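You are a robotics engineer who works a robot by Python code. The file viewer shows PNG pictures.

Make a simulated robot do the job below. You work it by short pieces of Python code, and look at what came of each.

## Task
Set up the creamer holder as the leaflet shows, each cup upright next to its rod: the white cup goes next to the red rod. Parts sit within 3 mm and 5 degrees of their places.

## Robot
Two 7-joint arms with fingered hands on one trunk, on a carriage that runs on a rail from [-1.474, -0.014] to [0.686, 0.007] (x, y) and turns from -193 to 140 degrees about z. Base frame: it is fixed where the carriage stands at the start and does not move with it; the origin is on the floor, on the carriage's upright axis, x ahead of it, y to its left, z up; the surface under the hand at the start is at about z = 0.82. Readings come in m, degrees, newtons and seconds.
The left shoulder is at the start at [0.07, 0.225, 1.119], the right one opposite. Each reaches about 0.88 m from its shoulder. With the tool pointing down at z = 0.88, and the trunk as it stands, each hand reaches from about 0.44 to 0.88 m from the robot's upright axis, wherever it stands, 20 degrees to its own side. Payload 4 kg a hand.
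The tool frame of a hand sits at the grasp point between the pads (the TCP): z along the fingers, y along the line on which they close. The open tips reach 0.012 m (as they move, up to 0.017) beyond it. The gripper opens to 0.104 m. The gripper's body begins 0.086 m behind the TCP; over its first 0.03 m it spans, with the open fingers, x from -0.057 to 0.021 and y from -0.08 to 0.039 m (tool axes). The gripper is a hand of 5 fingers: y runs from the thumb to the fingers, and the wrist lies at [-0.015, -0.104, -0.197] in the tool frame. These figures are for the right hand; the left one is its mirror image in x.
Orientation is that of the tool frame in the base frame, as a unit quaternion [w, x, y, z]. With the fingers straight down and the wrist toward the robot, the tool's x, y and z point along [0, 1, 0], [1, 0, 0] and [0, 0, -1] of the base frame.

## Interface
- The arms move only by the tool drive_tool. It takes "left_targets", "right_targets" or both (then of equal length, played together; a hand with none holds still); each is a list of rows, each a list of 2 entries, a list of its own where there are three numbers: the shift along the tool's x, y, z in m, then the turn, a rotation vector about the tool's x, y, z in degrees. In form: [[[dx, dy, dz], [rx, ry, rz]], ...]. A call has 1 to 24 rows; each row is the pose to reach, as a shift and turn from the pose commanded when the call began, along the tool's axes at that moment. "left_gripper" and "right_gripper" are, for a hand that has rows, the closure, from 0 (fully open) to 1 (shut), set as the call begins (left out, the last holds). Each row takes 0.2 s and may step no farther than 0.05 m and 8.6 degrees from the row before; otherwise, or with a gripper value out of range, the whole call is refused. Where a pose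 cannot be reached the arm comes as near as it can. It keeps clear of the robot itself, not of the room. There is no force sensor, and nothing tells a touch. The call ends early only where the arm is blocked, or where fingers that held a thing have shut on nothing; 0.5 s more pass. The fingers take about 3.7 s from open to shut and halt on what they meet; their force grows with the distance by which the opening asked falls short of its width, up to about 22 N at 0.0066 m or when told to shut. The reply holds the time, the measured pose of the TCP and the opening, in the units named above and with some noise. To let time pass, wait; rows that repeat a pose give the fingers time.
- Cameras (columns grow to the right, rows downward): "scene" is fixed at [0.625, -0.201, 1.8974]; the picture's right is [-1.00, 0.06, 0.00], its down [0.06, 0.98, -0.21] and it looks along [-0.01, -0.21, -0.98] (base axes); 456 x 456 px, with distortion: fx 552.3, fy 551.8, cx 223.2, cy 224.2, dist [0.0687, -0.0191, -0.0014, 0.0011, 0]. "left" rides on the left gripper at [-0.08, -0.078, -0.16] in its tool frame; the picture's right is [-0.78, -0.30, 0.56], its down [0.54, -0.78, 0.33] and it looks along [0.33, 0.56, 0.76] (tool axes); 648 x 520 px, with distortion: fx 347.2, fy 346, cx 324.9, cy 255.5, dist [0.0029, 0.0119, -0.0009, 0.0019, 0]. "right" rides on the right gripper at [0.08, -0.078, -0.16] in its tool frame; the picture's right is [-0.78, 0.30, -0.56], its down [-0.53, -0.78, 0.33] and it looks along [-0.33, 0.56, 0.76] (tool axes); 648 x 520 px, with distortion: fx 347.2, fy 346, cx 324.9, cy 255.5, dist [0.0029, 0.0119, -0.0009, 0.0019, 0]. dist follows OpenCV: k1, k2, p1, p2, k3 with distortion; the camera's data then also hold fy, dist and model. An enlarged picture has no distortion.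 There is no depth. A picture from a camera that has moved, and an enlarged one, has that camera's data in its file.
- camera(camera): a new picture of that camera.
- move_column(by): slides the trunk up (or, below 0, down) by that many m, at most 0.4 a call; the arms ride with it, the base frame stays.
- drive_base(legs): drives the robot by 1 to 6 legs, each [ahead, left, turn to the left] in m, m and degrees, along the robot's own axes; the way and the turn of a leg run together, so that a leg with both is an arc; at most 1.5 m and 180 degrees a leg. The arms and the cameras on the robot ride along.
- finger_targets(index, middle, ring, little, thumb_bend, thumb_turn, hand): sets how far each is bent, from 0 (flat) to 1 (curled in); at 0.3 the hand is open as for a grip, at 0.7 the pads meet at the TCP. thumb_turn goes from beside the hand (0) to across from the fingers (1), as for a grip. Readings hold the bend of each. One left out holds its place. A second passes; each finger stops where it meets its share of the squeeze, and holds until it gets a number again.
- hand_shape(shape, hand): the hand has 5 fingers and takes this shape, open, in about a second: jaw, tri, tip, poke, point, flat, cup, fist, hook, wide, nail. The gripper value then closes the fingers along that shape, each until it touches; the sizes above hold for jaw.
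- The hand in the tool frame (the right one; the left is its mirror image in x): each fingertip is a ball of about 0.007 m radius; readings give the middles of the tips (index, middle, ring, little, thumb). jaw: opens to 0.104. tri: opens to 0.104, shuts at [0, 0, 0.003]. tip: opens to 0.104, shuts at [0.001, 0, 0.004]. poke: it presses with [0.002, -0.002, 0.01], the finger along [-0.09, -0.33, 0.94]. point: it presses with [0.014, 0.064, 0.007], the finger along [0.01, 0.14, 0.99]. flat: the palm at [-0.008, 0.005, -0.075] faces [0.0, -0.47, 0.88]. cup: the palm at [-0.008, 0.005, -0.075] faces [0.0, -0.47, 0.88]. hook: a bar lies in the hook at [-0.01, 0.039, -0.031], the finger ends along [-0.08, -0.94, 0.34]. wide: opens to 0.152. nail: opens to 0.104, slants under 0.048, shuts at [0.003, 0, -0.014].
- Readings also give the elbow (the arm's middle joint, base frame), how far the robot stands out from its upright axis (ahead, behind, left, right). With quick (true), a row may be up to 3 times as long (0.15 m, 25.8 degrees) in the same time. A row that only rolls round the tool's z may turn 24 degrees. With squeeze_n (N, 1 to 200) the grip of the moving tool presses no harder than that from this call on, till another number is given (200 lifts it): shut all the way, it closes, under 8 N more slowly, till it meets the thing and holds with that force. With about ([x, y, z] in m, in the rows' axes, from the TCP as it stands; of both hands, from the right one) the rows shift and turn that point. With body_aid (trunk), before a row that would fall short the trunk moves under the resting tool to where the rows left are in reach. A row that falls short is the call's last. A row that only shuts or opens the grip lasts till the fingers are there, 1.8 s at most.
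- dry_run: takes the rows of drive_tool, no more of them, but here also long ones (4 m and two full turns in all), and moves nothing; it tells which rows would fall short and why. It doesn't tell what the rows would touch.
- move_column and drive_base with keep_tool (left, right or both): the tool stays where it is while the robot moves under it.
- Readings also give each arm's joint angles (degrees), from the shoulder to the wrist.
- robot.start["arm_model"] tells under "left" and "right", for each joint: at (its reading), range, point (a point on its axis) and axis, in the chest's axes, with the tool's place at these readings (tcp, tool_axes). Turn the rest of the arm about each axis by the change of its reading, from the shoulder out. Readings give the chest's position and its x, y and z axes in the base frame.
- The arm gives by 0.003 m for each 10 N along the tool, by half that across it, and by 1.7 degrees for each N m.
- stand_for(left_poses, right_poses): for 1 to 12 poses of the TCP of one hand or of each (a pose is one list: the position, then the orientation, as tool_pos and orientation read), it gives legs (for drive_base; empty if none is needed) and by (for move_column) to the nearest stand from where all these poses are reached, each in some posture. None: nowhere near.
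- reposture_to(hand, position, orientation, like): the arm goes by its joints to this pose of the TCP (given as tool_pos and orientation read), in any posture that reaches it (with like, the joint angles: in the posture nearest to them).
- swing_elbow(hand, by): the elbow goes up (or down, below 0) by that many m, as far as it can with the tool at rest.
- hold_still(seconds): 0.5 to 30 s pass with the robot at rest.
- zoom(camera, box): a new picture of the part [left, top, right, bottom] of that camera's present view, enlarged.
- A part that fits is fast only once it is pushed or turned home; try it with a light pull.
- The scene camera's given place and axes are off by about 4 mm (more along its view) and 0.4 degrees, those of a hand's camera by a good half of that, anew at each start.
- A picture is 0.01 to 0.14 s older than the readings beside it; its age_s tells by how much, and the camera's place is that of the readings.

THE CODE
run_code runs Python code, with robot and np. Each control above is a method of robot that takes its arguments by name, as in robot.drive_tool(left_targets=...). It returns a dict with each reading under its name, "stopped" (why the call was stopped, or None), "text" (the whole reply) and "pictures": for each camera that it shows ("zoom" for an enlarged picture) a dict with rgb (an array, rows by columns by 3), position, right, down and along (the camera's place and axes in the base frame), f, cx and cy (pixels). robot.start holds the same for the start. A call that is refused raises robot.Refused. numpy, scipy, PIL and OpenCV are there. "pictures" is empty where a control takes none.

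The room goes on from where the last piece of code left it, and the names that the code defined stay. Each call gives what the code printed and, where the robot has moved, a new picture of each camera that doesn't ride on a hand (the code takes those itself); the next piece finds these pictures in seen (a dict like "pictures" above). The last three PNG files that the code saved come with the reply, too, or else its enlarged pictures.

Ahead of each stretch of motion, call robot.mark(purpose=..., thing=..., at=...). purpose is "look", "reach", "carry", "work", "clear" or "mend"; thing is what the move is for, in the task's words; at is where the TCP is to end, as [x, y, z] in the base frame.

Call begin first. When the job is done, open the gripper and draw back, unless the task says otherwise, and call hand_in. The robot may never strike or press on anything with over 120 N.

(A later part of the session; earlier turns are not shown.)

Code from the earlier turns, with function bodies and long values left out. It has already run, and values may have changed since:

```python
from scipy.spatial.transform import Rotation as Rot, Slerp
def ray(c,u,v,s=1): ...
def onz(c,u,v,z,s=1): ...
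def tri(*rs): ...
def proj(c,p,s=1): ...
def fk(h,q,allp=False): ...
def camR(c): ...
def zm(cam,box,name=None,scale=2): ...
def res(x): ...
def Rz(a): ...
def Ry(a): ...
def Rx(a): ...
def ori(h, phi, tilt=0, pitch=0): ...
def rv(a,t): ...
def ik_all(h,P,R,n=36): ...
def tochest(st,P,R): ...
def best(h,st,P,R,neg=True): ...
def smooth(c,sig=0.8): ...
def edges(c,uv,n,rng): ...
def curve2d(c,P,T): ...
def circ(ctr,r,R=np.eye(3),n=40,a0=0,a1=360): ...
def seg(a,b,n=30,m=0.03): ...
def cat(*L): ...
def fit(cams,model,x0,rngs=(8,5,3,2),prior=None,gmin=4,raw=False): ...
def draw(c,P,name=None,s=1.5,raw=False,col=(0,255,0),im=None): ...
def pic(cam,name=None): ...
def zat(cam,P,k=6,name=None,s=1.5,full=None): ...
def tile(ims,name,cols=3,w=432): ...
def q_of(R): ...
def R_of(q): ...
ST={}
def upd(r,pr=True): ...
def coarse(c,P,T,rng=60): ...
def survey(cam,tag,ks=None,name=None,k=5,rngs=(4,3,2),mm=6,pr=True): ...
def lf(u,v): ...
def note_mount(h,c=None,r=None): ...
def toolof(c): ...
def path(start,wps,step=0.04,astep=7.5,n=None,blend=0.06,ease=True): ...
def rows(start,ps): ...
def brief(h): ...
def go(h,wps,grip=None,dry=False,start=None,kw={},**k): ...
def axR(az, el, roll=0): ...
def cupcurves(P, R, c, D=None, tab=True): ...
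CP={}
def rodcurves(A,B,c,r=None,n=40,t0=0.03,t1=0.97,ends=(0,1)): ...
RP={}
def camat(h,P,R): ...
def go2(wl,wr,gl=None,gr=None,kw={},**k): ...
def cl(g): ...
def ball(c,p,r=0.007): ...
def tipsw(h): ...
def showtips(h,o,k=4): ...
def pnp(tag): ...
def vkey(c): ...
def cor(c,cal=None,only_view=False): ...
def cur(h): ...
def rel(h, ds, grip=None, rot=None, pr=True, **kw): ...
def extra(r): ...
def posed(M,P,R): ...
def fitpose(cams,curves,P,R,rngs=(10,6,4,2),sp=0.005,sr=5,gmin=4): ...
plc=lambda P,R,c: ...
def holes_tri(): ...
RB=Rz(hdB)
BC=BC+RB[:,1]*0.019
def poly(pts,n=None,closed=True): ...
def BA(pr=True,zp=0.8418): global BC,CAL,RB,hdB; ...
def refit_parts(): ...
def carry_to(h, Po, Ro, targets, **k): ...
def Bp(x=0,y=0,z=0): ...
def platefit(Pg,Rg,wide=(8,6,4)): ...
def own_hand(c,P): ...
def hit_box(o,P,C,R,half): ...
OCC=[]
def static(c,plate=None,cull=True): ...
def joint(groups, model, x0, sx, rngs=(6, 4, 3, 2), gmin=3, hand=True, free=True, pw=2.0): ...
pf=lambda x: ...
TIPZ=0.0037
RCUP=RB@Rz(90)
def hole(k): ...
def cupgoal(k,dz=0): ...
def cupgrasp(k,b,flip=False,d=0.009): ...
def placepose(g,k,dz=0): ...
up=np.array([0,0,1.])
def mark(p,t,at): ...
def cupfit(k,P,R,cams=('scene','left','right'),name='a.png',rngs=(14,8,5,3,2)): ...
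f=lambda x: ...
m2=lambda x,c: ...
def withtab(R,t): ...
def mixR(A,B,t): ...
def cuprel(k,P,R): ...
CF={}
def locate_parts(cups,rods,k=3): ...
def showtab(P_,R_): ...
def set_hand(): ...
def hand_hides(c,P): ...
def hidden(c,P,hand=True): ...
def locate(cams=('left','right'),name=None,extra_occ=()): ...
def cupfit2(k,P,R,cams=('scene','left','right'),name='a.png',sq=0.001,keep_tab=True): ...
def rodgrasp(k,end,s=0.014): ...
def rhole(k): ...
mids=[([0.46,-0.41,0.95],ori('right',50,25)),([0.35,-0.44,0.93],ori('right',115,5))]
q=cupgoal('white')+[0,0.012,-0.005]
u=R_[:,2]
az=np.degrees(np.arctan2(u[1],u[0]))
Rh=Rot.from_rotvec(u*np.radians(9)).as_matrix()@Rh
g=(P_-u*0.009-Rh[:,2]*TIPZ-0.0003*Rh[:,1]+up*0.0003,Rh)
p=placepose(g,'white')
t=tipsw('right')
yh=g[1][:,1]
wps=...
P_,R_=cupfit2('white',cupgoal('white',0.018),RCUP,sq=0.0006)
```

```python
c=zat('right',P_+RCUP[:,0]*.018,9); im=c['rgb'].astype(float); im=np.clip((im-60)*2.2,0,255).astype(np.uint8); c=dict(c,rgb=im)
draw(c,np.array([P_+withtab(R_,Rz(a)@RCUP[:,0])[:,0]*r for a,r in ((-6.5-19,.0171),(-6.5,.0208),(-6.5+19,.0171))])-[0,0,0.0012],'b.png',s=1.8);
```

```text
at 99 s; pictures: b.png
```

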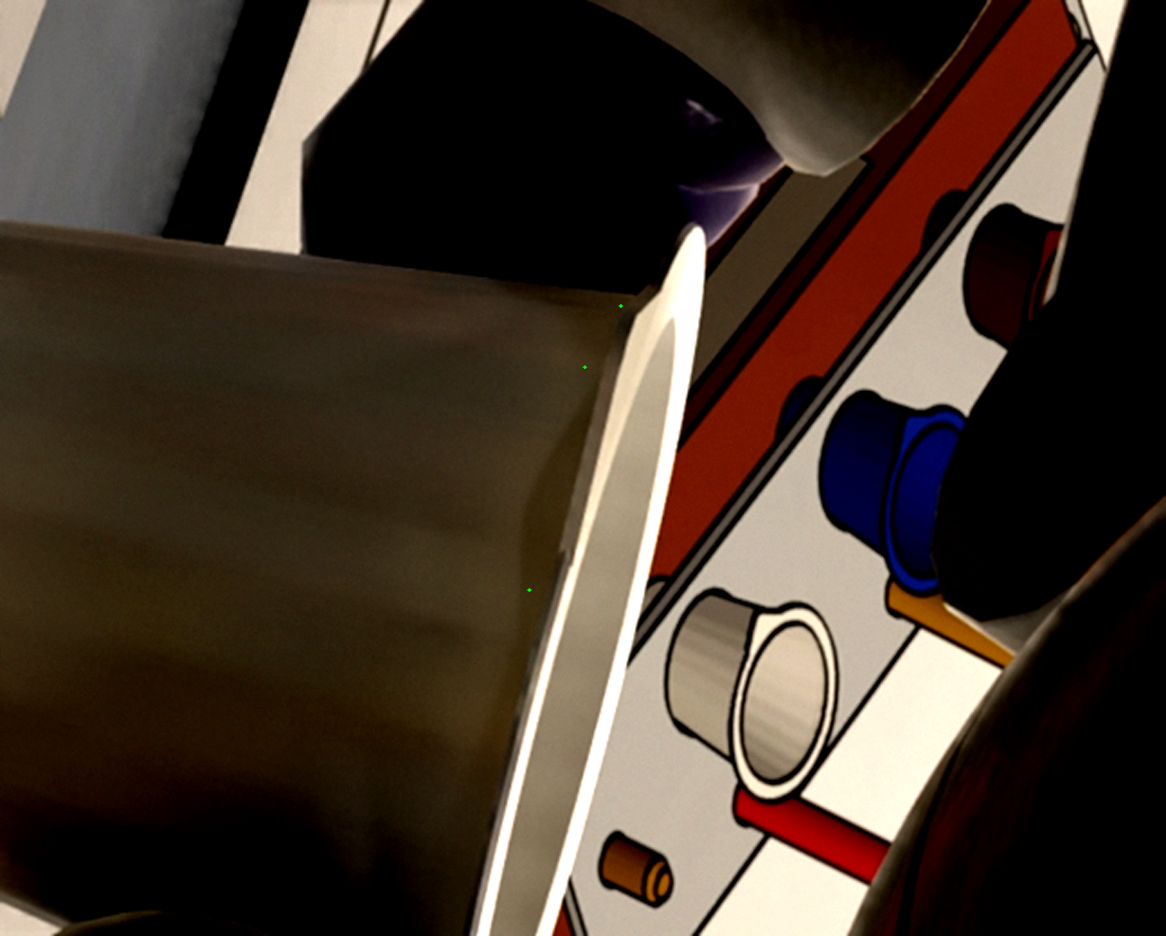

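```python
R_=withtab(R_,Rz(-8.5)@RCUP[:,0])
wps=carry_to('right',P_,R_,[(cupgoal('white',0.015),RCUP,0.005),(cupgoal('white',0.001),RCUP,0.0045)])
go('right',wps,ease=False,astep=5)
locate(extra_occ=[(cupgoal('white',-0.009),[.017,.019,.0095])])
P_,R_=cupfit('white',cupgoal('white',0.0015),RCUP,rngs=(7,4,3,2)); cuprel('white',P_,R_); showtab(P_,R_)
```

```text
right t 100.4 P [ 0.5635 -0.3962  0.8654] y [0.9893 0.1443 0.0225] z [ 0.1317 -0.8148 -0.5645] gap 0.0228 q [-29.0, 34.3, -25.2, 112.3, -12.5, -7.8, -37.9] chest z 1.3675 stopped None
left [ 0.42  0.6  -0.17] [-0.09  0.03  0.01]; right [0.36 0.88 0.43] [-0.09  0.06 -0.02]; med 0.31 n 387
left [1.05 0.87 0.69] [-0.1   0.   -0.07]; right [0.21 1.02 0.61] [-0.08  0.05 -0.05]; med 0.18 n 549
white mouth [ 0.5638 -0.3995  0.8723] axis [-0.0058 -0.0089  0.9999] tab [0.0342 0.9994 0.0091] 0.49 0.74
mouth [-0.4112 -0.2884  0.2038] bottom [-0.2348 -0.0203  0.2055] rot [ 0.5191 -0.3182 -2.5415]
at 100 s; pictures: scene, a.png, b.png
```

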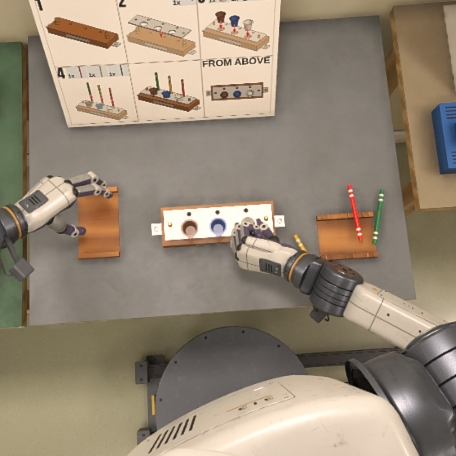

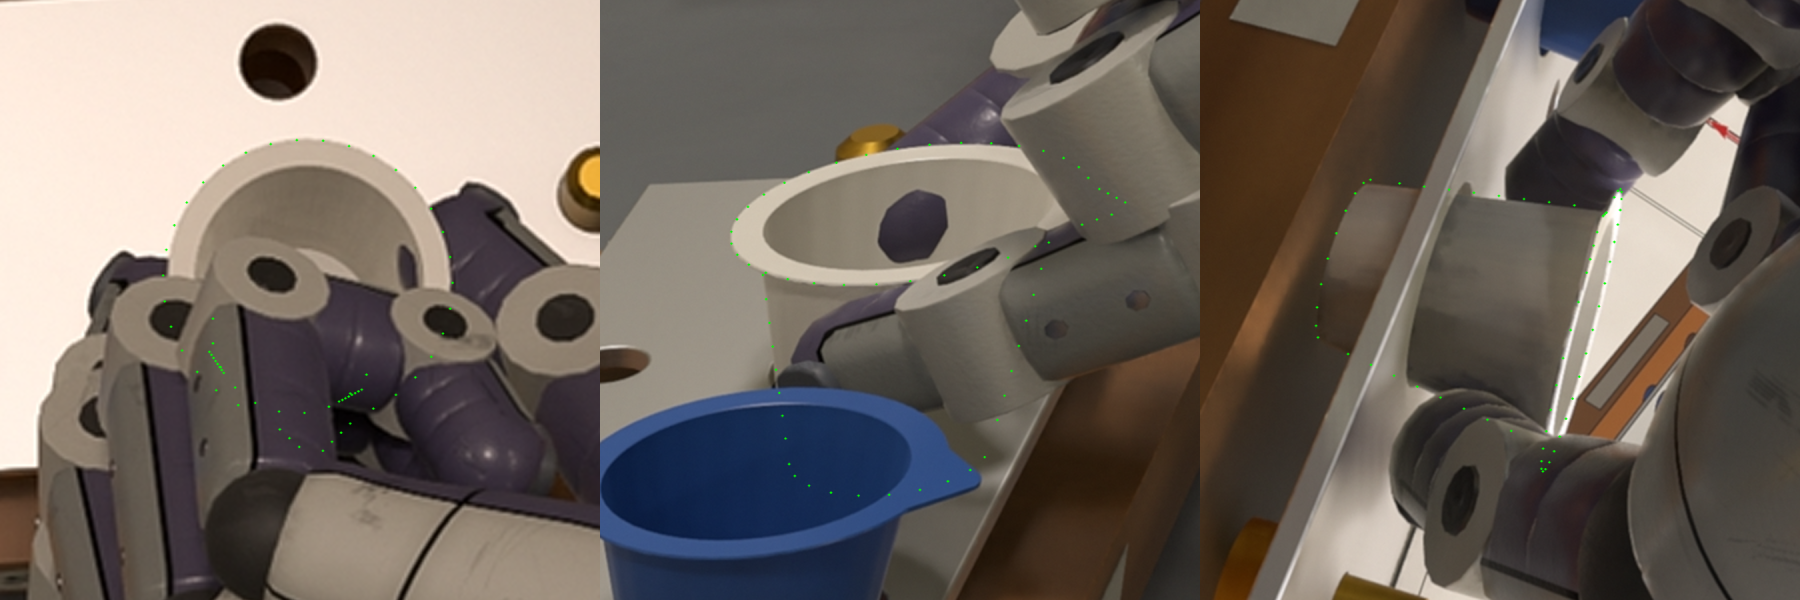

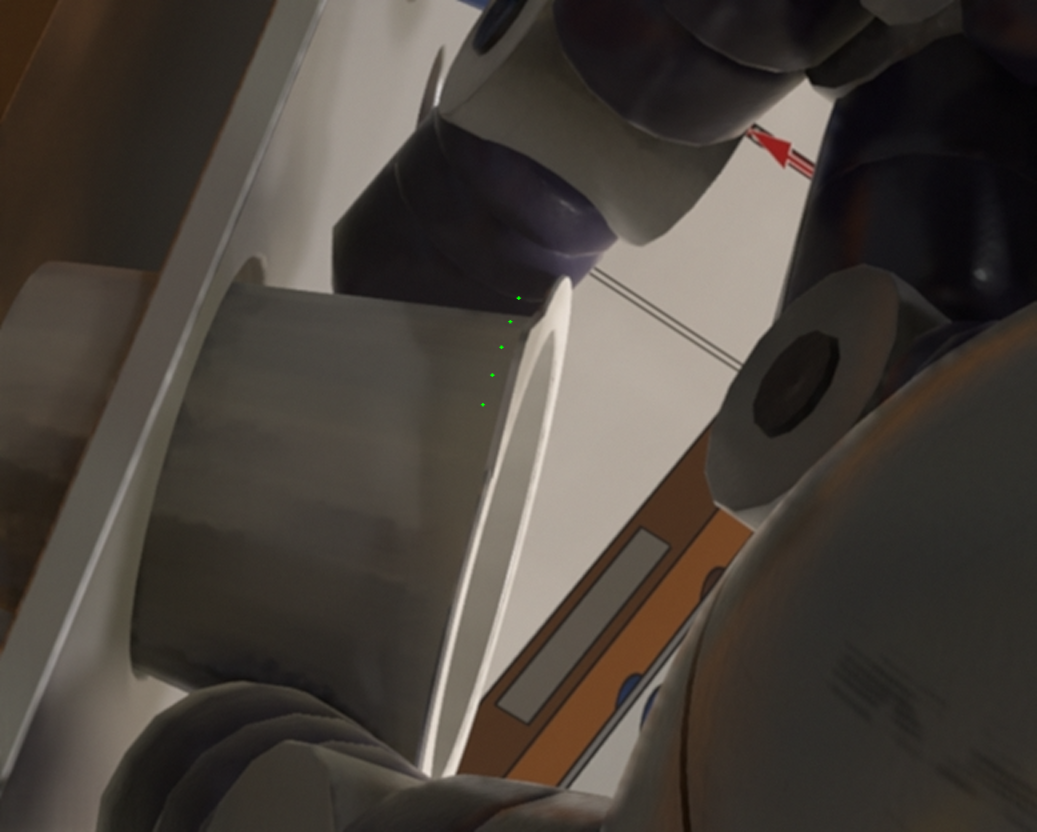

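```python
P,R=cur('right'); hb=-R[:,2].copy(); hb[2]=0; hb/=np.linalg.norm(hb)
mark('clear','white cup',P+hb*0.035+up*0.06)
rel('right',[[0,0,0]],grip=cl(0.036))
q=cupgoal('white',-0.008)
tile([zat('scene',q,7)['rgb'],zat('left',q,6)['rgb'],zat('right',q,3)['rgb']],'b.png',3,600)
```

```text
right t 101.6 P [ 0.5634 -0.3963  0.8654] y [0.9893 0.1441 0.0228] z [ 0.1316 -0.8144 -0.5651] gap 0.0351 q [-28.9, 34.3, -25.2, 112.3, -12.5, -7.8, -37.9] chest z 1.3675 stopped None
tips [[0.0002, 0.0249, 0.0033], [-0.0095, -0.0047, -0.0469], [0.0001, -0.0257, 0.0023]]
at 102 s; pictures: scene, b.png
```

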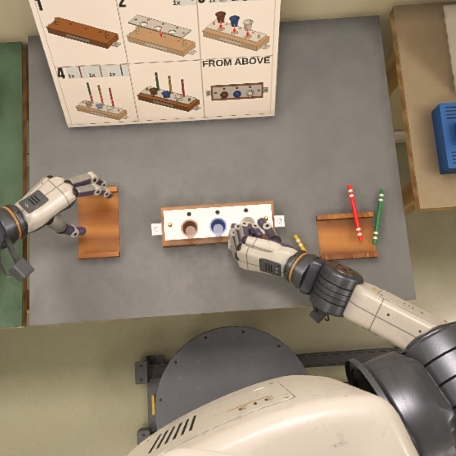

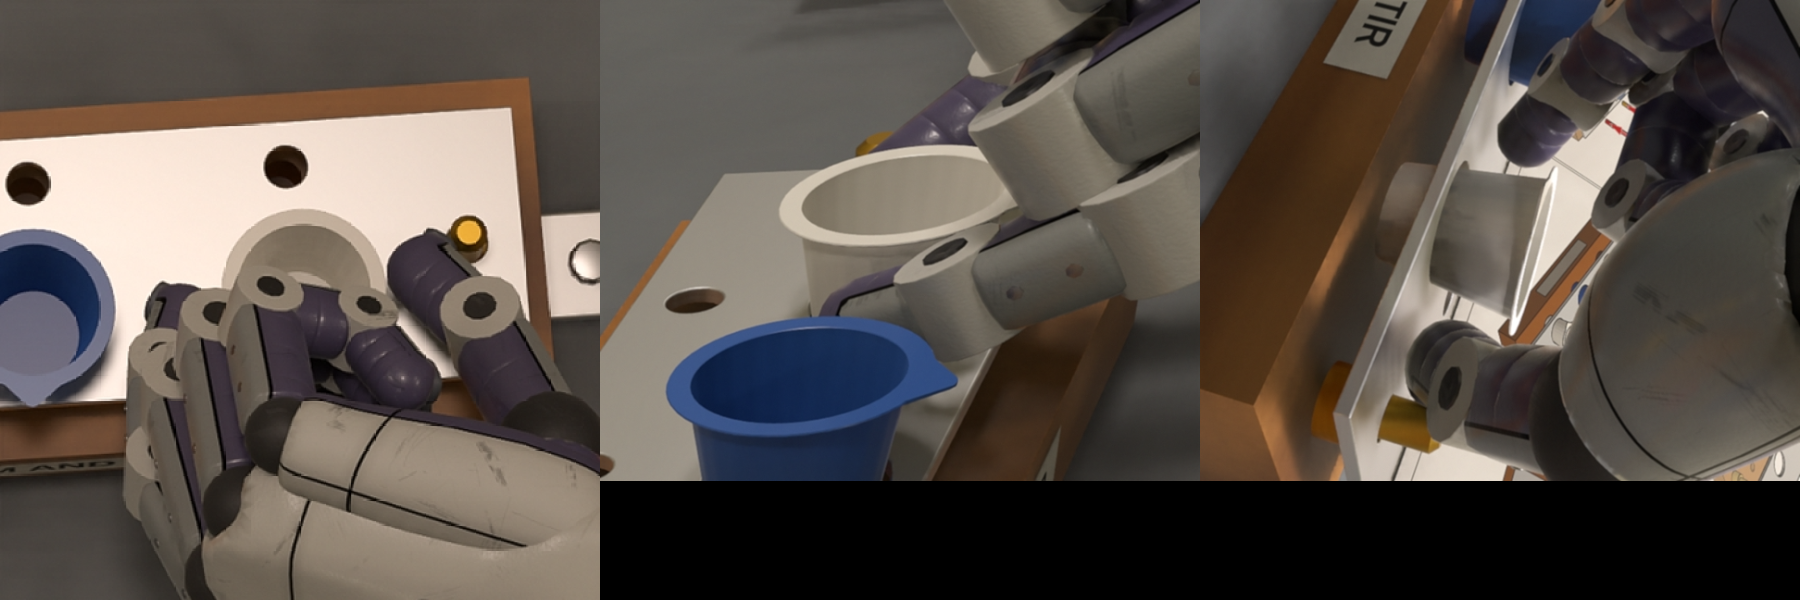

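```python
pc,Rg=rodgrasp('grn',0); Pg=pc+[0,0,-0.0095]
def fam(st,P,R):
    o=[a for a in ik_all('right',*tochest(st,P,R),n=90) if a[1][5]<0 and a[1][6]<0]
    return max(o,key=lambda a:a[0]) if o else (-1,np.zeros(7),0)
for st in [(0.596,-69.6,1.368),(0.596,-69.6,1.44),(0.596,-69.6,1.28),(0.596,-69.6,1.2),(0.596,-55,1.368),(0.596,-80,1.368),(0.596,-90,1.368),(0.50,-69.6,1.368),(0.45,-69.6,1.368)]:
    b=fam(st,Pg,Rg); print(st,np.round(b[0]),np.round(b[1]),[int(best('right',st,rhole(k)+up*.08,ori('right',-55,-90))[0]) for k in ('grn','yel','red')])
P,R=cur('right')
back=[(P+hb*0.036+up*0.002,R,0.012),(P+hb*0.042+up*0.06,R)]
for pitch in (0,5,-5):
  Rg2=Rg@Rx(pitch)
  go('right',back+mids+[(Pg+up*.05,Rg2),(Pg,Rg2)],dry=True)
```

```text
(0.596, -69.6, 1.368) -1 [0. 0. 0. 0. 0. 0. 0.] [40, 41, 38]
(0.596, -69.6, 1.44) -1 [0. 0. 0. 0. 0. 0. 0.] [36, 36, 34]
(0.596, -69.6, 1.28) -1 [0. 0. 0. 0. 0. 0. 0.] [42, 46, 42]
(0.596, -69.6, 1.2) -1 [0. 0. 0. 0. 0. 0. 0.] [28, 23, 28]
(0.596, -55, 1.368) 2.0 [  68.   69. -138.  100.   63.  -63. -170.] [41, 38, 35]
(0.596, -80, 1.368) -1 [0. 0. 0. 0. 0. 0. 0.] [37, 40, 38]
(0.596, -90, 1.368) -1 [0. 0. 0. 0. 0. 0. 0.] [31, 36, 38]
(0.5, -69.6, 1.368) 3.0 [  75.   37. -140.   92.   78.  -70. -169.] [36, 36, 41]
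(0.45, -69.6, 1.368) 5.0 [  76.   29. -140.   89.   83.  -70. -167.] [35, 36, 36]
30 every row is in reach
right fingertips at the last pose, as now bent (base frame): [[0.27, -0.444, 0.81], [0.3, -0.443, 0.862], [0.307, -0.429, 0.871], [0.311, -0.417, 0.877], [0.319, -0.458, 0.812]]
30 every row is in reach
right fingertips at the last pose, as now bent (base frame): [[0.27, -0.445, 0.808], [0.296, -0.442, 0.862], [0.302, -0.428, 0.871], [0.306, -0.416, 0.877], [0.319, -0.458, 0.814]]
30 every row is in reach
right fingertips at the last pose, as now bent (base frame): [[0.269, -0.444, 0.813], [0.304, -0.444, 0.861], [0.311, -0.431, 0.87], [0.316, -0.418, 0.876], [0.319, -0.457, 0.809]]
at 102 s; pictures: scene
```

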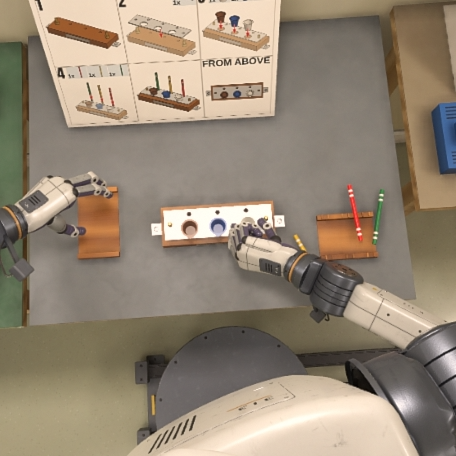

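```python
go('right',[back[0],(P+hb*0.045+up*0.07+[-0.02,0,0],R)])
OCC.append((cupgoal('white',-0.009),[.017,.019,.0095]))
tile([zat('scene',q,5)['rgb'],zat('left',cupgoal('blue'),3)['rgb'],zat('right',q,2)['rgb']],'b.png',3,600)
mids=[([0.45,-0.38,0.95],ori('right',55,30)),([0.35,-0.44,0.93],ori('right',115,8))]
Rp=ori('right',35-90,-90); Pp=rhole('grn')+up*0.082
wp=mids+[(Pg+up*.05,Rg)]
print(len(path(cur('right'),wp,astep=8.4)))
go('right',wp,dry=True,astep=8.4)
go('right',wp+[(Pg,Rg),(Pg+up*.08,Rg),([0.40,-0.45,0.96],ori('right',90,-15)),([0.52,-0.45,1.0],ori('right',15,-50)),(Pp+up*.07,Rp),(Pp,Rp)],dry=True)
```

```text
right t 103.3 P [ 0.5368 -0.3507  0.9359] y [0.989  0.1458 0.0238] z [ 0.1335 -0.8134 -0.5662] gap 0.0357 q [-44.2, 38.6, -17.7, 129.2, -14.0, -11.9, -37.5] chest z 1.3675 stopped None
21
21 every row is in reach
right fingertips at the last pose, as now bent (base frame): [[0.269, -0.445, 0.86], [0.299, -0.444, 0.911], [0.306, -0.43, 0.92], [0.31, -0.419, 0.926], [0.318, -0.458, 0.861]]
60 every row is in reach
right fingertips at the last pose, as now bent (base frame): [[0.692, -0.451, 0.924], [0.633, -0.456, 0.915], [0.624, -0.459, 0.9], [0.619, -0.461, 0.888], [0.662, -0.409, 0.924]]
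at 103 s; pictures: scene, b.png
```

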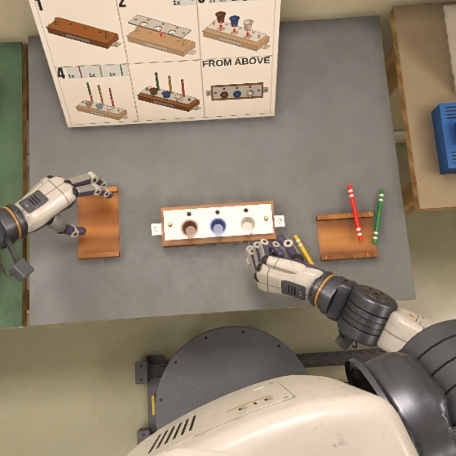

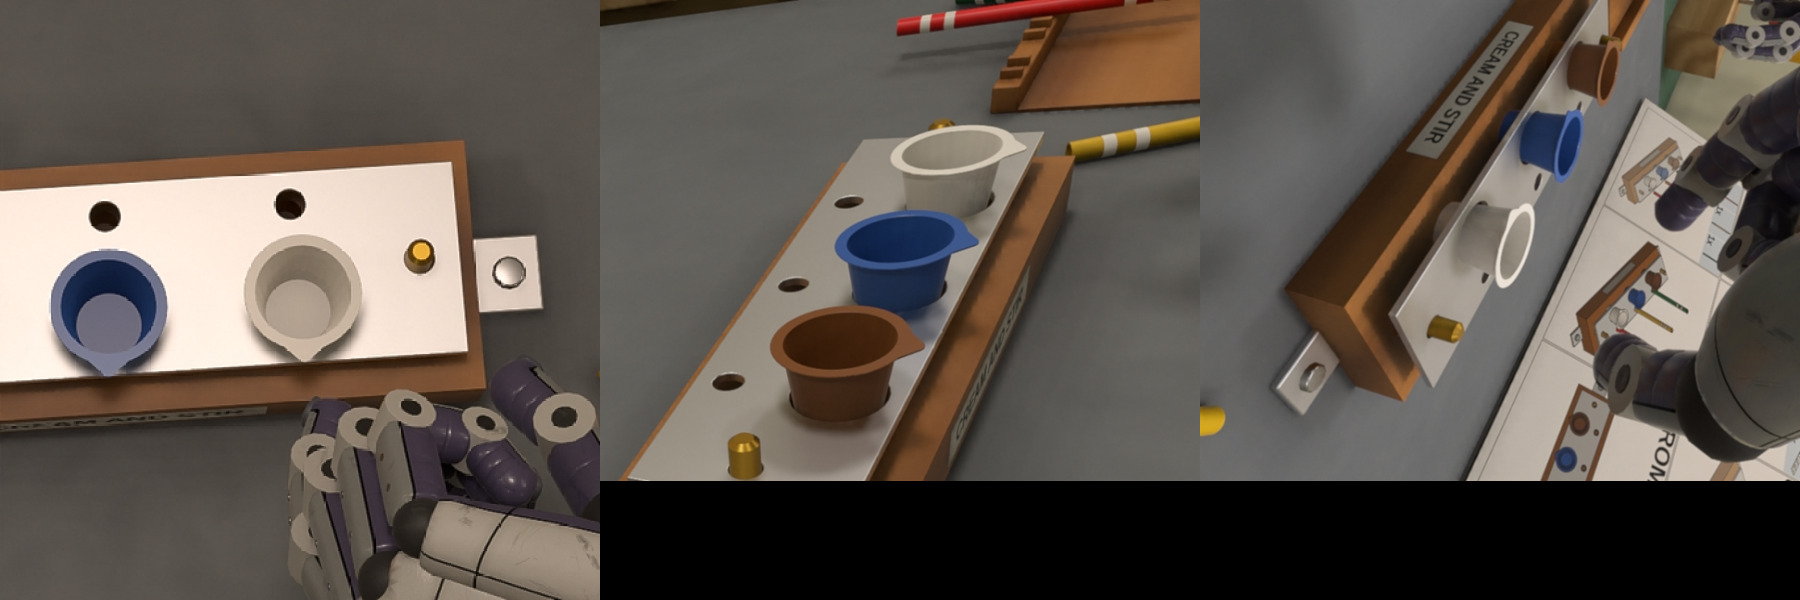

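```python
locate(('left',))
for k in ['blue','brown','white']:
    CF[k]=cupfit(k,cupgoal(k,0.0),RCUP,cams=('scene','left'),name='c.png',rngs=(5,3,2)); cuprel(k,*CF[k])
mark('reach','green rod',Pg)
upd(robot.hand_shape(shape='nail',hand='right'),False)
go('right',wp+[(Pg+up*0.012,Rg,0.02)],grip=cl(0.019),astep=8.4,kw=dict(squeeze_n=20))
def rodfit(k,A,B,cams=('scene','left','right'),name='c.png',rngs=(8,5,3,2),free=False):
    set_hand(); mid=(A+B)/2; u0=(B-A)/np.linalg.norm(B-A)
    def f(x):
        u=u0+x[3:6]*10; u=u/np.linalg.norm(u); return mid+x[:3]-u*0.056,mid+x[:3]+u*0.056
    m=lambda x,c: rodcurves(*f(x),c,0.0039,n=50)
    lo=[zat(h,mid,{'scene':2.5,'left':1.5,'right':1}[h]) for h in cams]; x=joint(lo,m,np.zeros(6),0.01,(4,3,2),gmin=2,hand=False,free=free)
    cs=[zat(h,mid,{'scene':6,'left':4,'right':1.6}[h]) for h in cams]; x=joint(cs,m,x,0.01,(4,3,2),gmin=2,hand=False,free=free); ims=[]
    for c in cs: M=m(x,cor(c))[0]; ims.append(draw(c,M[~hidden(cor(c),M,False)],s=1.5,col=(0,255,255)))
    tile(ims,name,3,640); print(k,*f(x)); return f(x)
locate(('left',)); locate_parts([],['grn','red'],2); brief('right'); print(ST['right_fingertips'])
t=tipsw('right'); print((t[[0,4]]-pc)@Rg*1000)
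showtips('right','left')
```

```text
left [ 0.51  0.56 -0.22] [-0.09  0.01  0.01]; med 0.41 n 281
left [1.12 0.88 0.69] [-0.09 -0.01 -0.07]; med 0.14 n 431
blue mouth [ 0.6199 -0.399   0.872 ] axis [ 0.002  -0.0016  1.    ] tab [0.0603 0.9982 0.0015] 0.28 0.87
mouth [ 0.7252 -0.3217 -0.1062] bottom [ 0.6652 -0.2734 -0.1061] rot [ 0.0864  0.1179 -4.037 ]
brown mouth [ 0.6737 -0.3984  0.8721] axis [ 0.0003 -0.0013  1.    ] tab [-0.0116  0.9999  0.0013] 0.37 0.87
mouth [-0.519  -0.2034  0.0635] bottom [-0.5283 -0.1647  0.0635] rot [0.0734 0.0184 0.0865]
white mouth [ 0.5635 -0.4     0.872 ] axis [ 0.0017 -0.003   1.    ] tab [0.039  0.9992 0.0029] 0.22 0.85
mouth [-0.7208 -0.8578 -0.0664] bottom [-0.7707 -0.7676 -0.0663] rot [ 0.1677  0.1006 -2.8149]
right t 111.2 P [ 0.2907 -0.4516  0.8263] y [-0.9662  0.2576 -0.0021] z [ 0.0026  0.0015 -1.    ] gap 0.0192 q [41.9, 61.2, -90.9, 95.2, -127.7, 87.8, -6.9] chest z 1.3702 stopped None
left [ 0.5   0.59 -0.16] [-0.11  0.02  0.01]; med 0.37 n 281
left [1.15 1.02 0.82] [-0.08 -0.   -0.07]; med 0.16 n 428
right [ 0.12  1.75 -0.72] [-0.2   0.06  0.02]; med 0.21 n 70
right [-0.01  1.84 -0.84] [-0.16  0.1  -0.  ]; med 0.21 n 139
right t 111.2 P [ 0.2932 -0.451   0.8264] y [-0.9657  0.2597 -0.0034] z [ 0.0044  0.0033 -1.    ] gap 0.0192 q [41.9, 61.2, -90.9, 95.2, -127.7, 87.8, -6.9] chest z 1.3702 stopped None
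[[0.0036, 0.0171, -0.0147], [-0.0095, -0.0047, -0.0469], [-0.0246, -0.0066, -0.055], [-0.0355, -0.0083, -0.0605], [0.0034, -0.0177, -0.0155]]
[[  5.3812  17.0719 -16.9386]
 [  5.309  -17.7257 -17.8575]]
[[ 0.2757 -0.4501  0.8411]
 [ 0.3094 -0.459   0.842 ]]
at 111 s; pictures: scene, c.png, a.png, b.png
```

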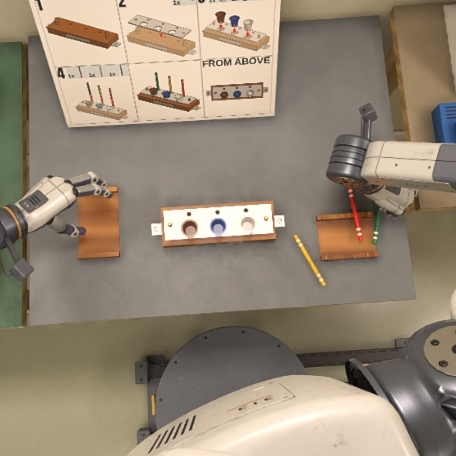

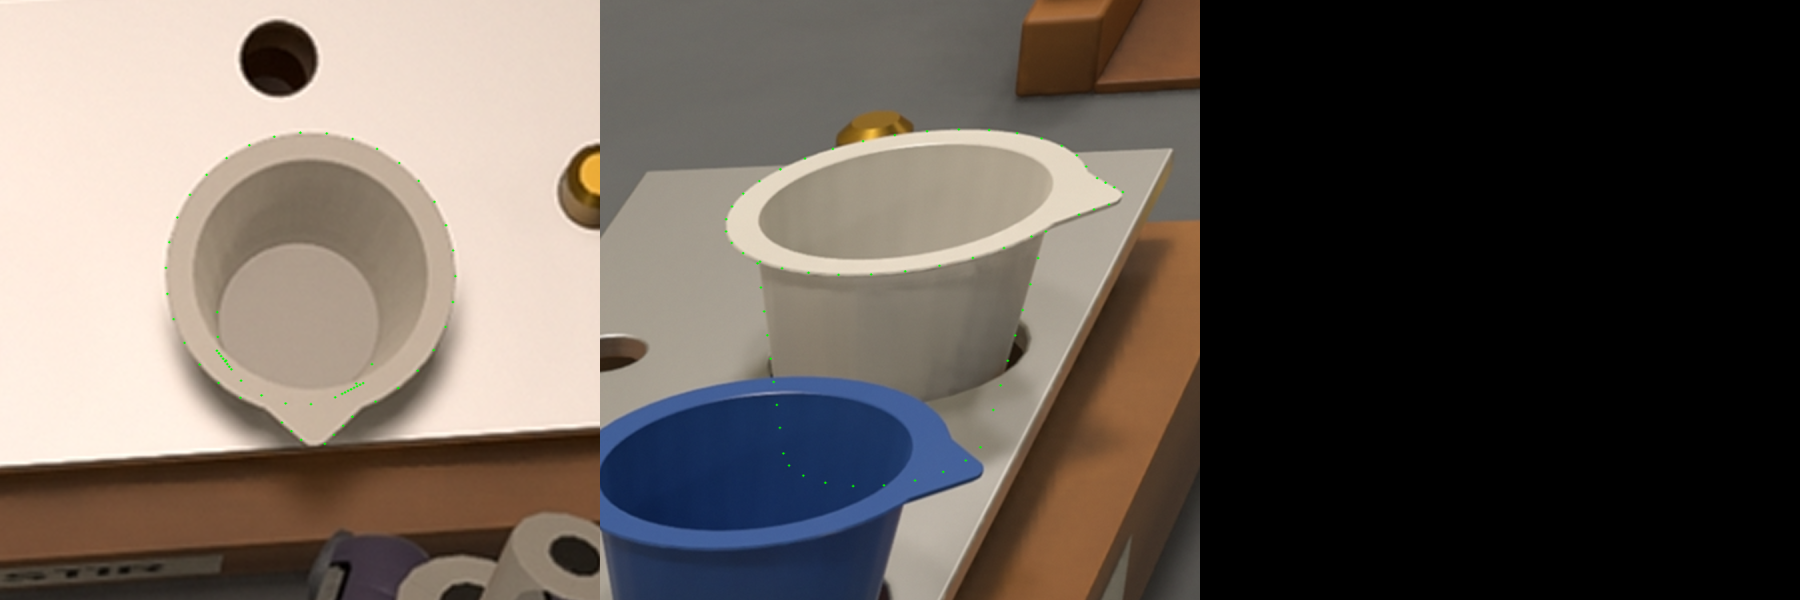

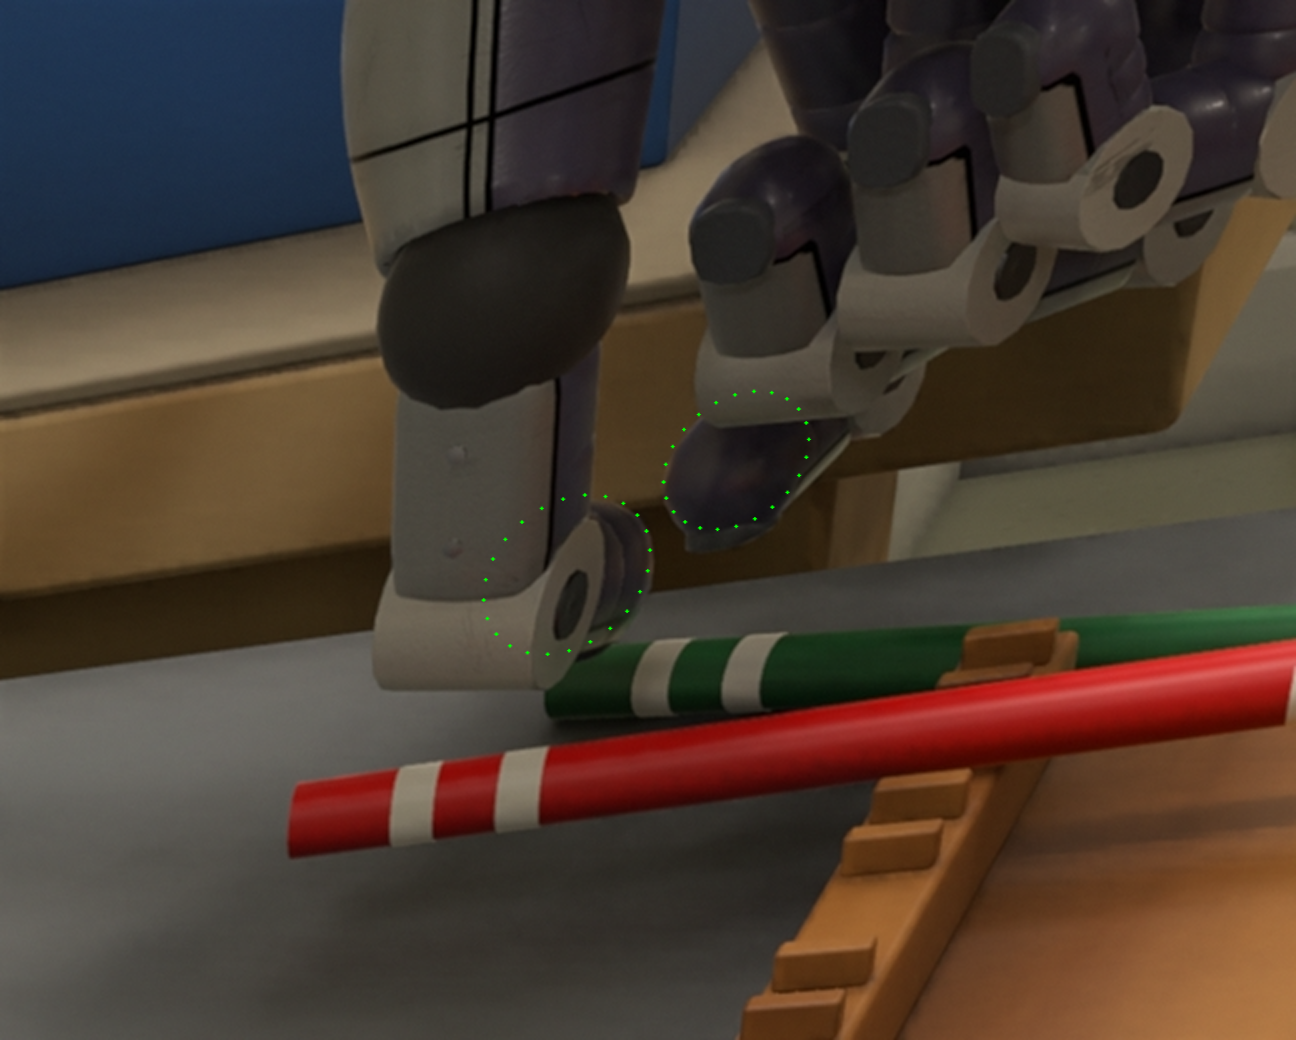

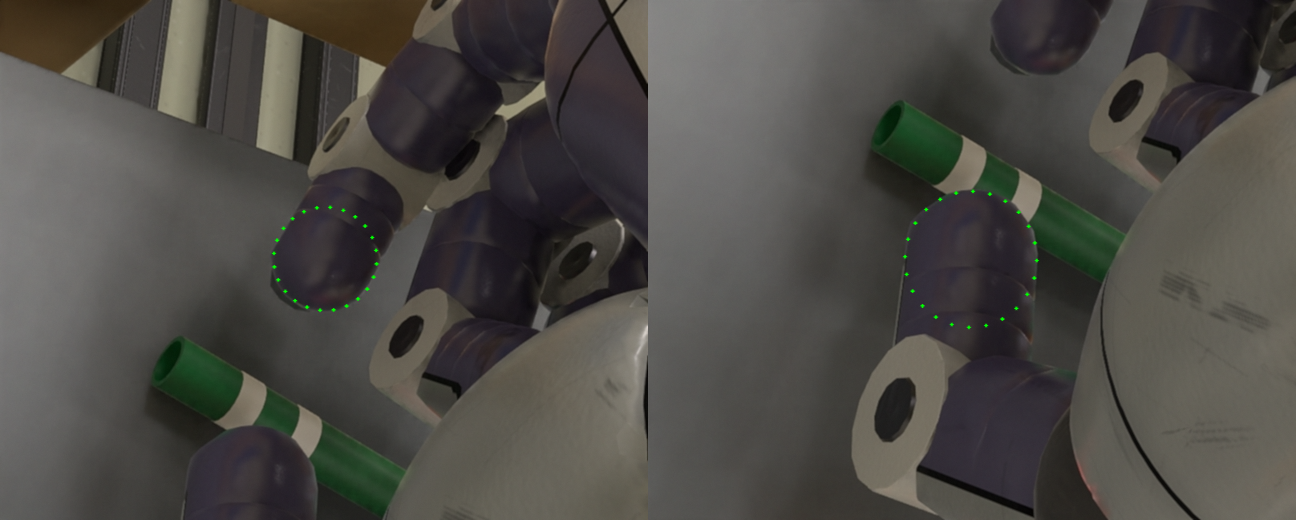

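```python
d=-0.0045*Rg[:,0]+0.0003*Rg[:,1]
rel('right',[d*0.6-up*0.005,d-up*0.009,d-up*0.012,d-up*0.0135])
locate_parts([],['grn'],2); brief('right')
rel('right',[[0,0,0]],grip=1,squeeze_n=5)
showtips('right','left')
```

```text
right t 112.3 P [ 0.2923 -0.4456  0.814 ] y [-0.9663  0.2575 -0.0012] z [ 0.0019  0.0024 -1.    ] gap 0.0192 q [40.6, 59.9, -91.3, 93.6, -128.3, 86.4, -6.3] chest z 1.3702 stopped None
tips [[0.0036, 0.0171, -0.0147], [-0.0095, -0.0047, -0.0469], [0.0034, -0.0177, -0.0155]]
right [-0.7   1.43 -0.23] [-0.15 -0.07  0.01]; med 0.08 n 13
right [-0.84  1.5  -0.28] [-0.16 -0.09  0.01]; med 0.11 n 13
right t 112.3 P [ 0.2943 -0.4461  0.813 ] y [-0.966   0.2586 -0.004 ] z [ 0.0045  0.0013 -1.    ] gap 0.0192 q [40.6, 59.9, -91.3, 93.6, -128.3, 86.4, -6.3] chest z 1.3702 stopped None
right t 113.9 P [ 0.2923 -0.4455  0.8144] y [-0.9663  0.2574 -0.001 ] z [ 0.0016  0.0021 -1.    ] gap 0.0026 q [40.6, 59.9, -91.3, 93.6, -128.3, 86.5, -6.3] chest z 1.3702 stopped None
tips [[0.0044, 0.0056, -0.0125], [-0.008, -0.0043, -0.0524], [0.0025, -0.0108, -0.0159]]
[[ 0.2858 -0.4484  0.8269]
 [ 0.3021 -0.4508  0.8303]]
at 114 s; pictures: scene, a.png, b.png
```

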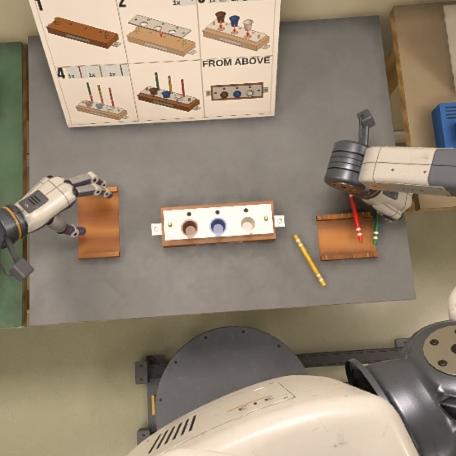

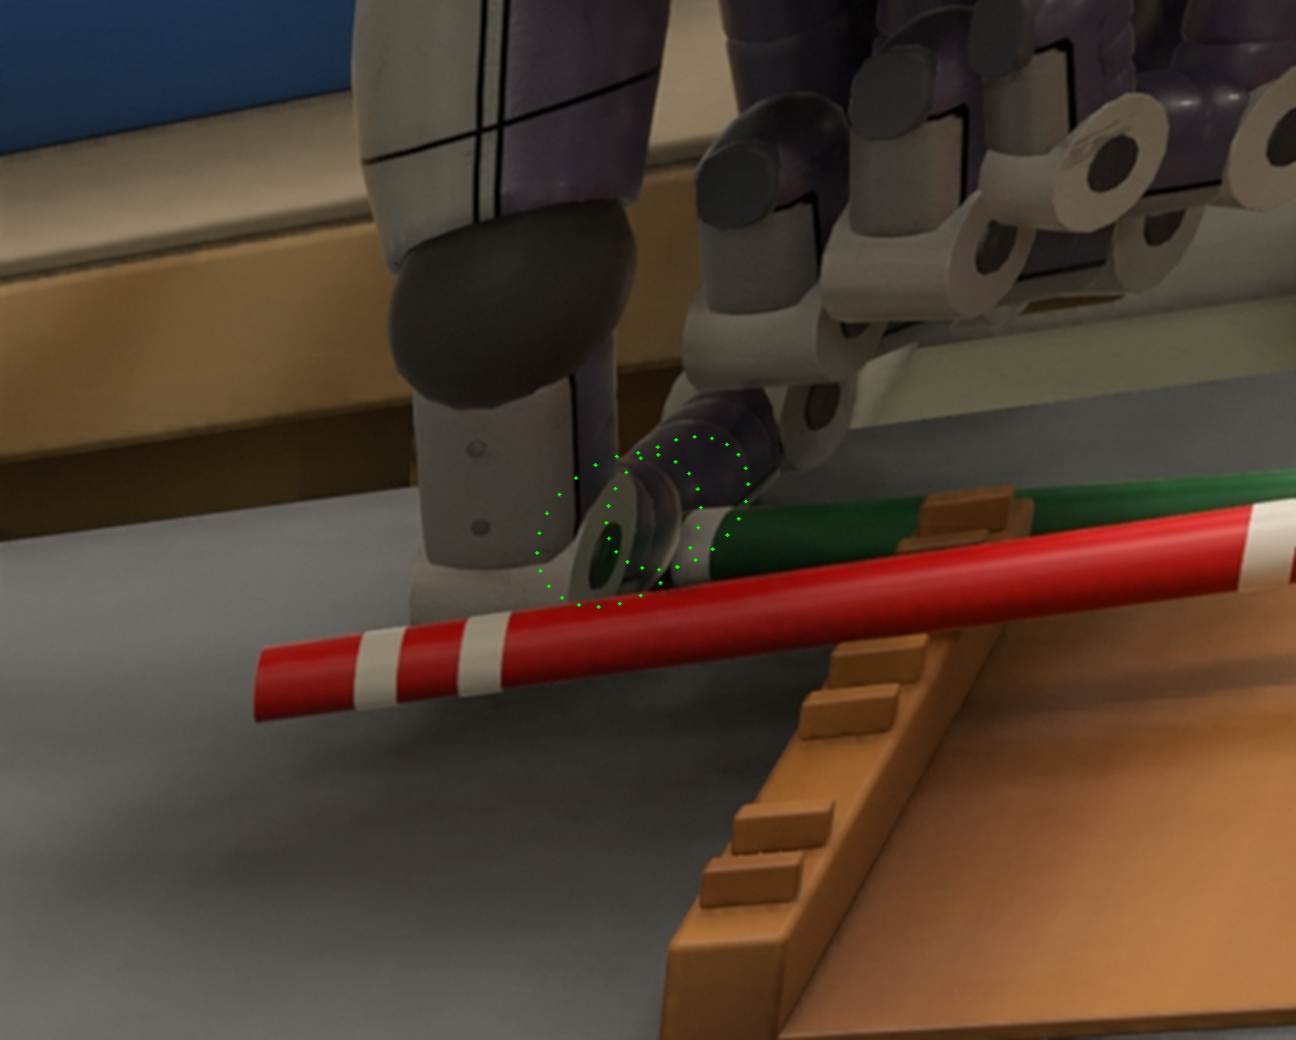

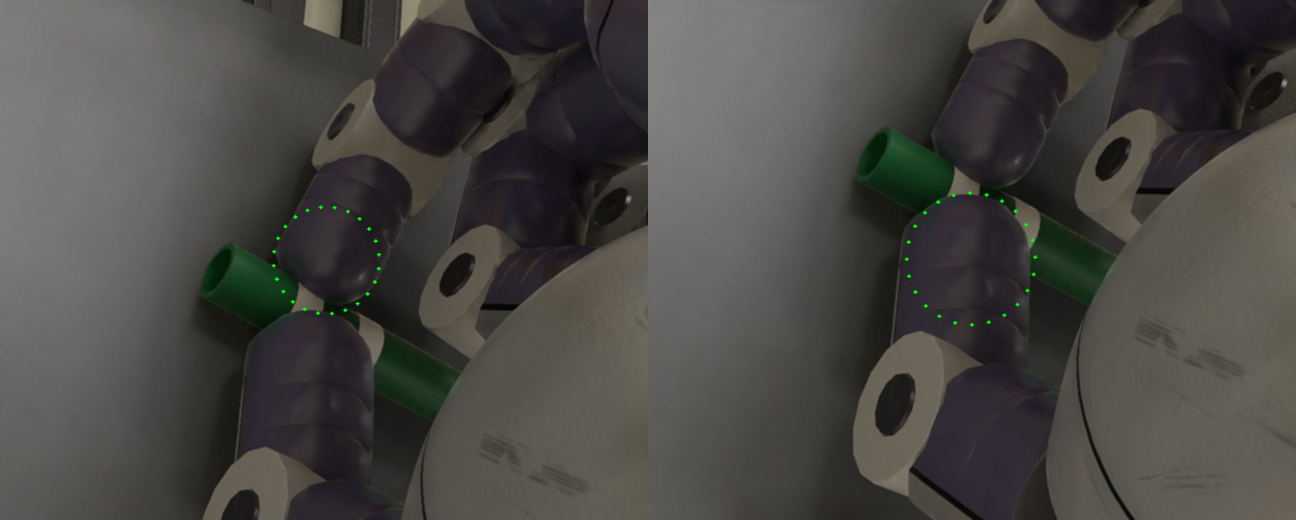

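```python
mark('carry','green rod',Pp)
rel('right',[up*z for z in (0.004,0.012,0.02,0.028,0.04,0.05)])
pic('left','b.png')
tile([zat('left',(RP['grn'][0]+RP['grn'][1])/2+up*.04,4)['rgb'],zat('right',pc+up*.05,1.5)['rgb'],zat('scene',pc+[.01,.04,.04],4)['rgb']],'a.png',3,640)
```

```text
right t 115.5 P [ 0.2919 -0.4449  0.8625] y [-0.9663  0.2573 -0.0043] z [ 0.0043 -0.0005 -1.    ] gap 0.0017 q [43.5, 65.2, -89.6, 102.4, -126.5, 91.7, -6.0] chest z 1.3702 stopped None
tips [[0.0044, 0.0056, -0.0125], [-0.0084, -0.0027, -0.0571], [0.002, -0.0106, -0.0155]]
at 116 s; pictures: scene, b.png, a.png
```

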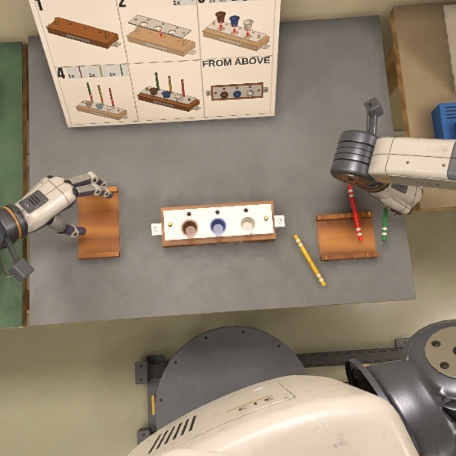

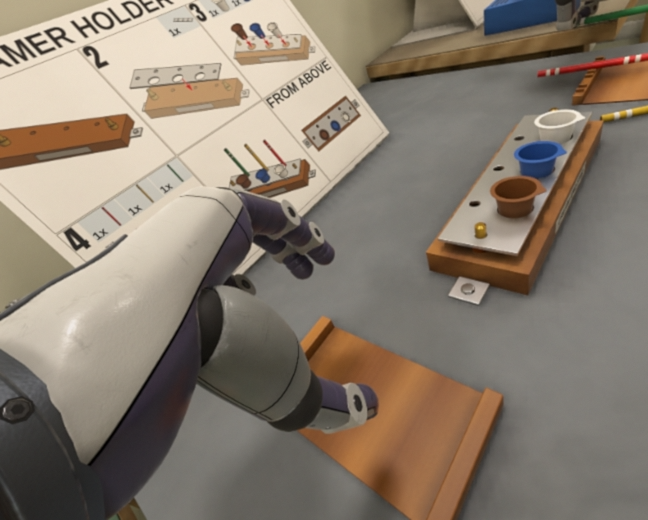

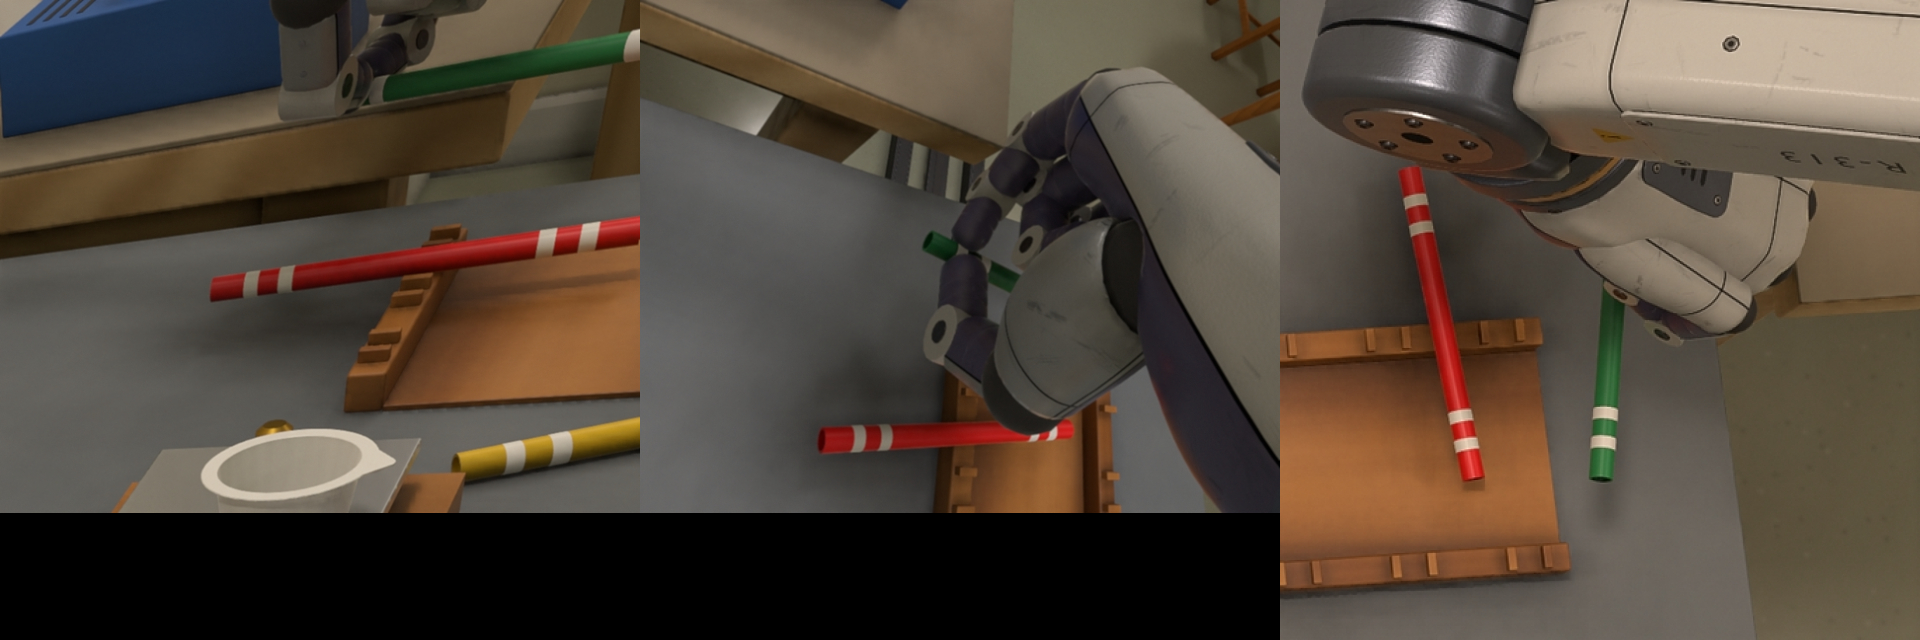

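```python
cs_=zat('scene',pc+[.01,.04,.04],4); cl_=zat('left',(RP['grn'][0]+RP['grn'][1])/2+up*.04,4)
locate(('left',)); locate_parts([],['red'],2)
o,d1=ray(cor(cl_),400,85,640/648); _,d2=ray(cor(cl_),630,45,640/648); n=np.cross(d1,d2)
def hitplane(r): return r[0]+r[1]*((o-r[0])@n)/(r[1]@n)
B=hitplane(ray(cor(cs_),322,480,640/456)); M=hitplane(ray(cor(cs_),333,310,640/456)); A=B+(M-B)/np.linalg.norm(M-B)*0.112; print(A,B)
A,B=rodfit('grn',A,B)
P,R=cur('right'); At,Bt=R.T@(A-P),R.T@(B-P); print(At,Bt)
def rodpose(At,Bt,tip,psi):
    R=ori('right',psi-90,-90); u=R@(At-Bt); u/=np.linalg.norm(u); k=np.cross(u,up)
    R=Rot.from_rotvec(k/np.linalg.norm(k)*np.arccos(u[2])).as_matrix()@R
    return np.array(tip)-R@Bt,R
Ph,Rh=rodpose(At,Bt,rhole('grn')+up*0.022,35); print(Ph,Rh)
wp=[(P+up*0.03+[0.02,0,0],ori('right',150)),([0.40,-0.45,0.97],ori('right',90,-15)),([0.52,-0.45,1.01],ori('right',15,-50)),(Ph+up*.03,Rh),(Ph,Rh,0.015)]
go('right',wp+[(Ph-up*0.04,Rh)],dry=True,astep=8.4)
for nm,v in [('little',[-.058,.02,-.045]),('palm',[-.058,0,-.09]),('palm2',[-.05,-.05,-.13]),('wrist',[-.015,-.104,-.197])]: print(nm,(Ph-up*.038+Rh@v-BC)@RB)
```

```text
left [ 0.51  0.57 -0.17] [-0.1   0.02  0.01]; med 0.36 n 281
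left [1.19 0.96 0.81] [-0.08 -0.01 -0.06]; med 0.15 n 430
right [-0.36  1.14 -1.19] [-0.22  0.    0.03]; med 0.13 n 53
right [-0.35  1.07 -1.15] [-0.22  0.01  0.05]; med 0.18 n 53
[ 0.2926 -0.4623  0.8718] [ 0.3139 -0.3525  0.8774]
med 0.18 n 146
med 0.3 n 142
grn [ 0.2923 -0.4625  0.8715] [ 0.3143 -0.3528  0.8773]
[ 0.0172 -0.0029 -0.0088] [-0.0944  0.0044 -0.0144]
[ 0.6838 -0.4249  0.959 ] [[-0.004   0.5737  0.8191]
 [-0.0824 -0.8165  0.5715]
 [ 0.9966 -0.0652  0.0505]]
33 every row is in reach
right fingertips at the last pose, as now bent (base frame): [[0.677, -0.439, 0.92], [0.636, -0.456, 0.907], [0.628, -0.456, 0.89], [0.624, -0.457, 0.878], [0.665, -0.427, 0.919]]
little [ 0.0384 -0.052   0.0177]
palm [-0.01   -0.0609  0.0167]
palm2 [-0.0713 -0.043   0.026 ]
wrist [-0.1573 -0.0392  0.061 ]
at 116 s; pictures: scene, c.png
```

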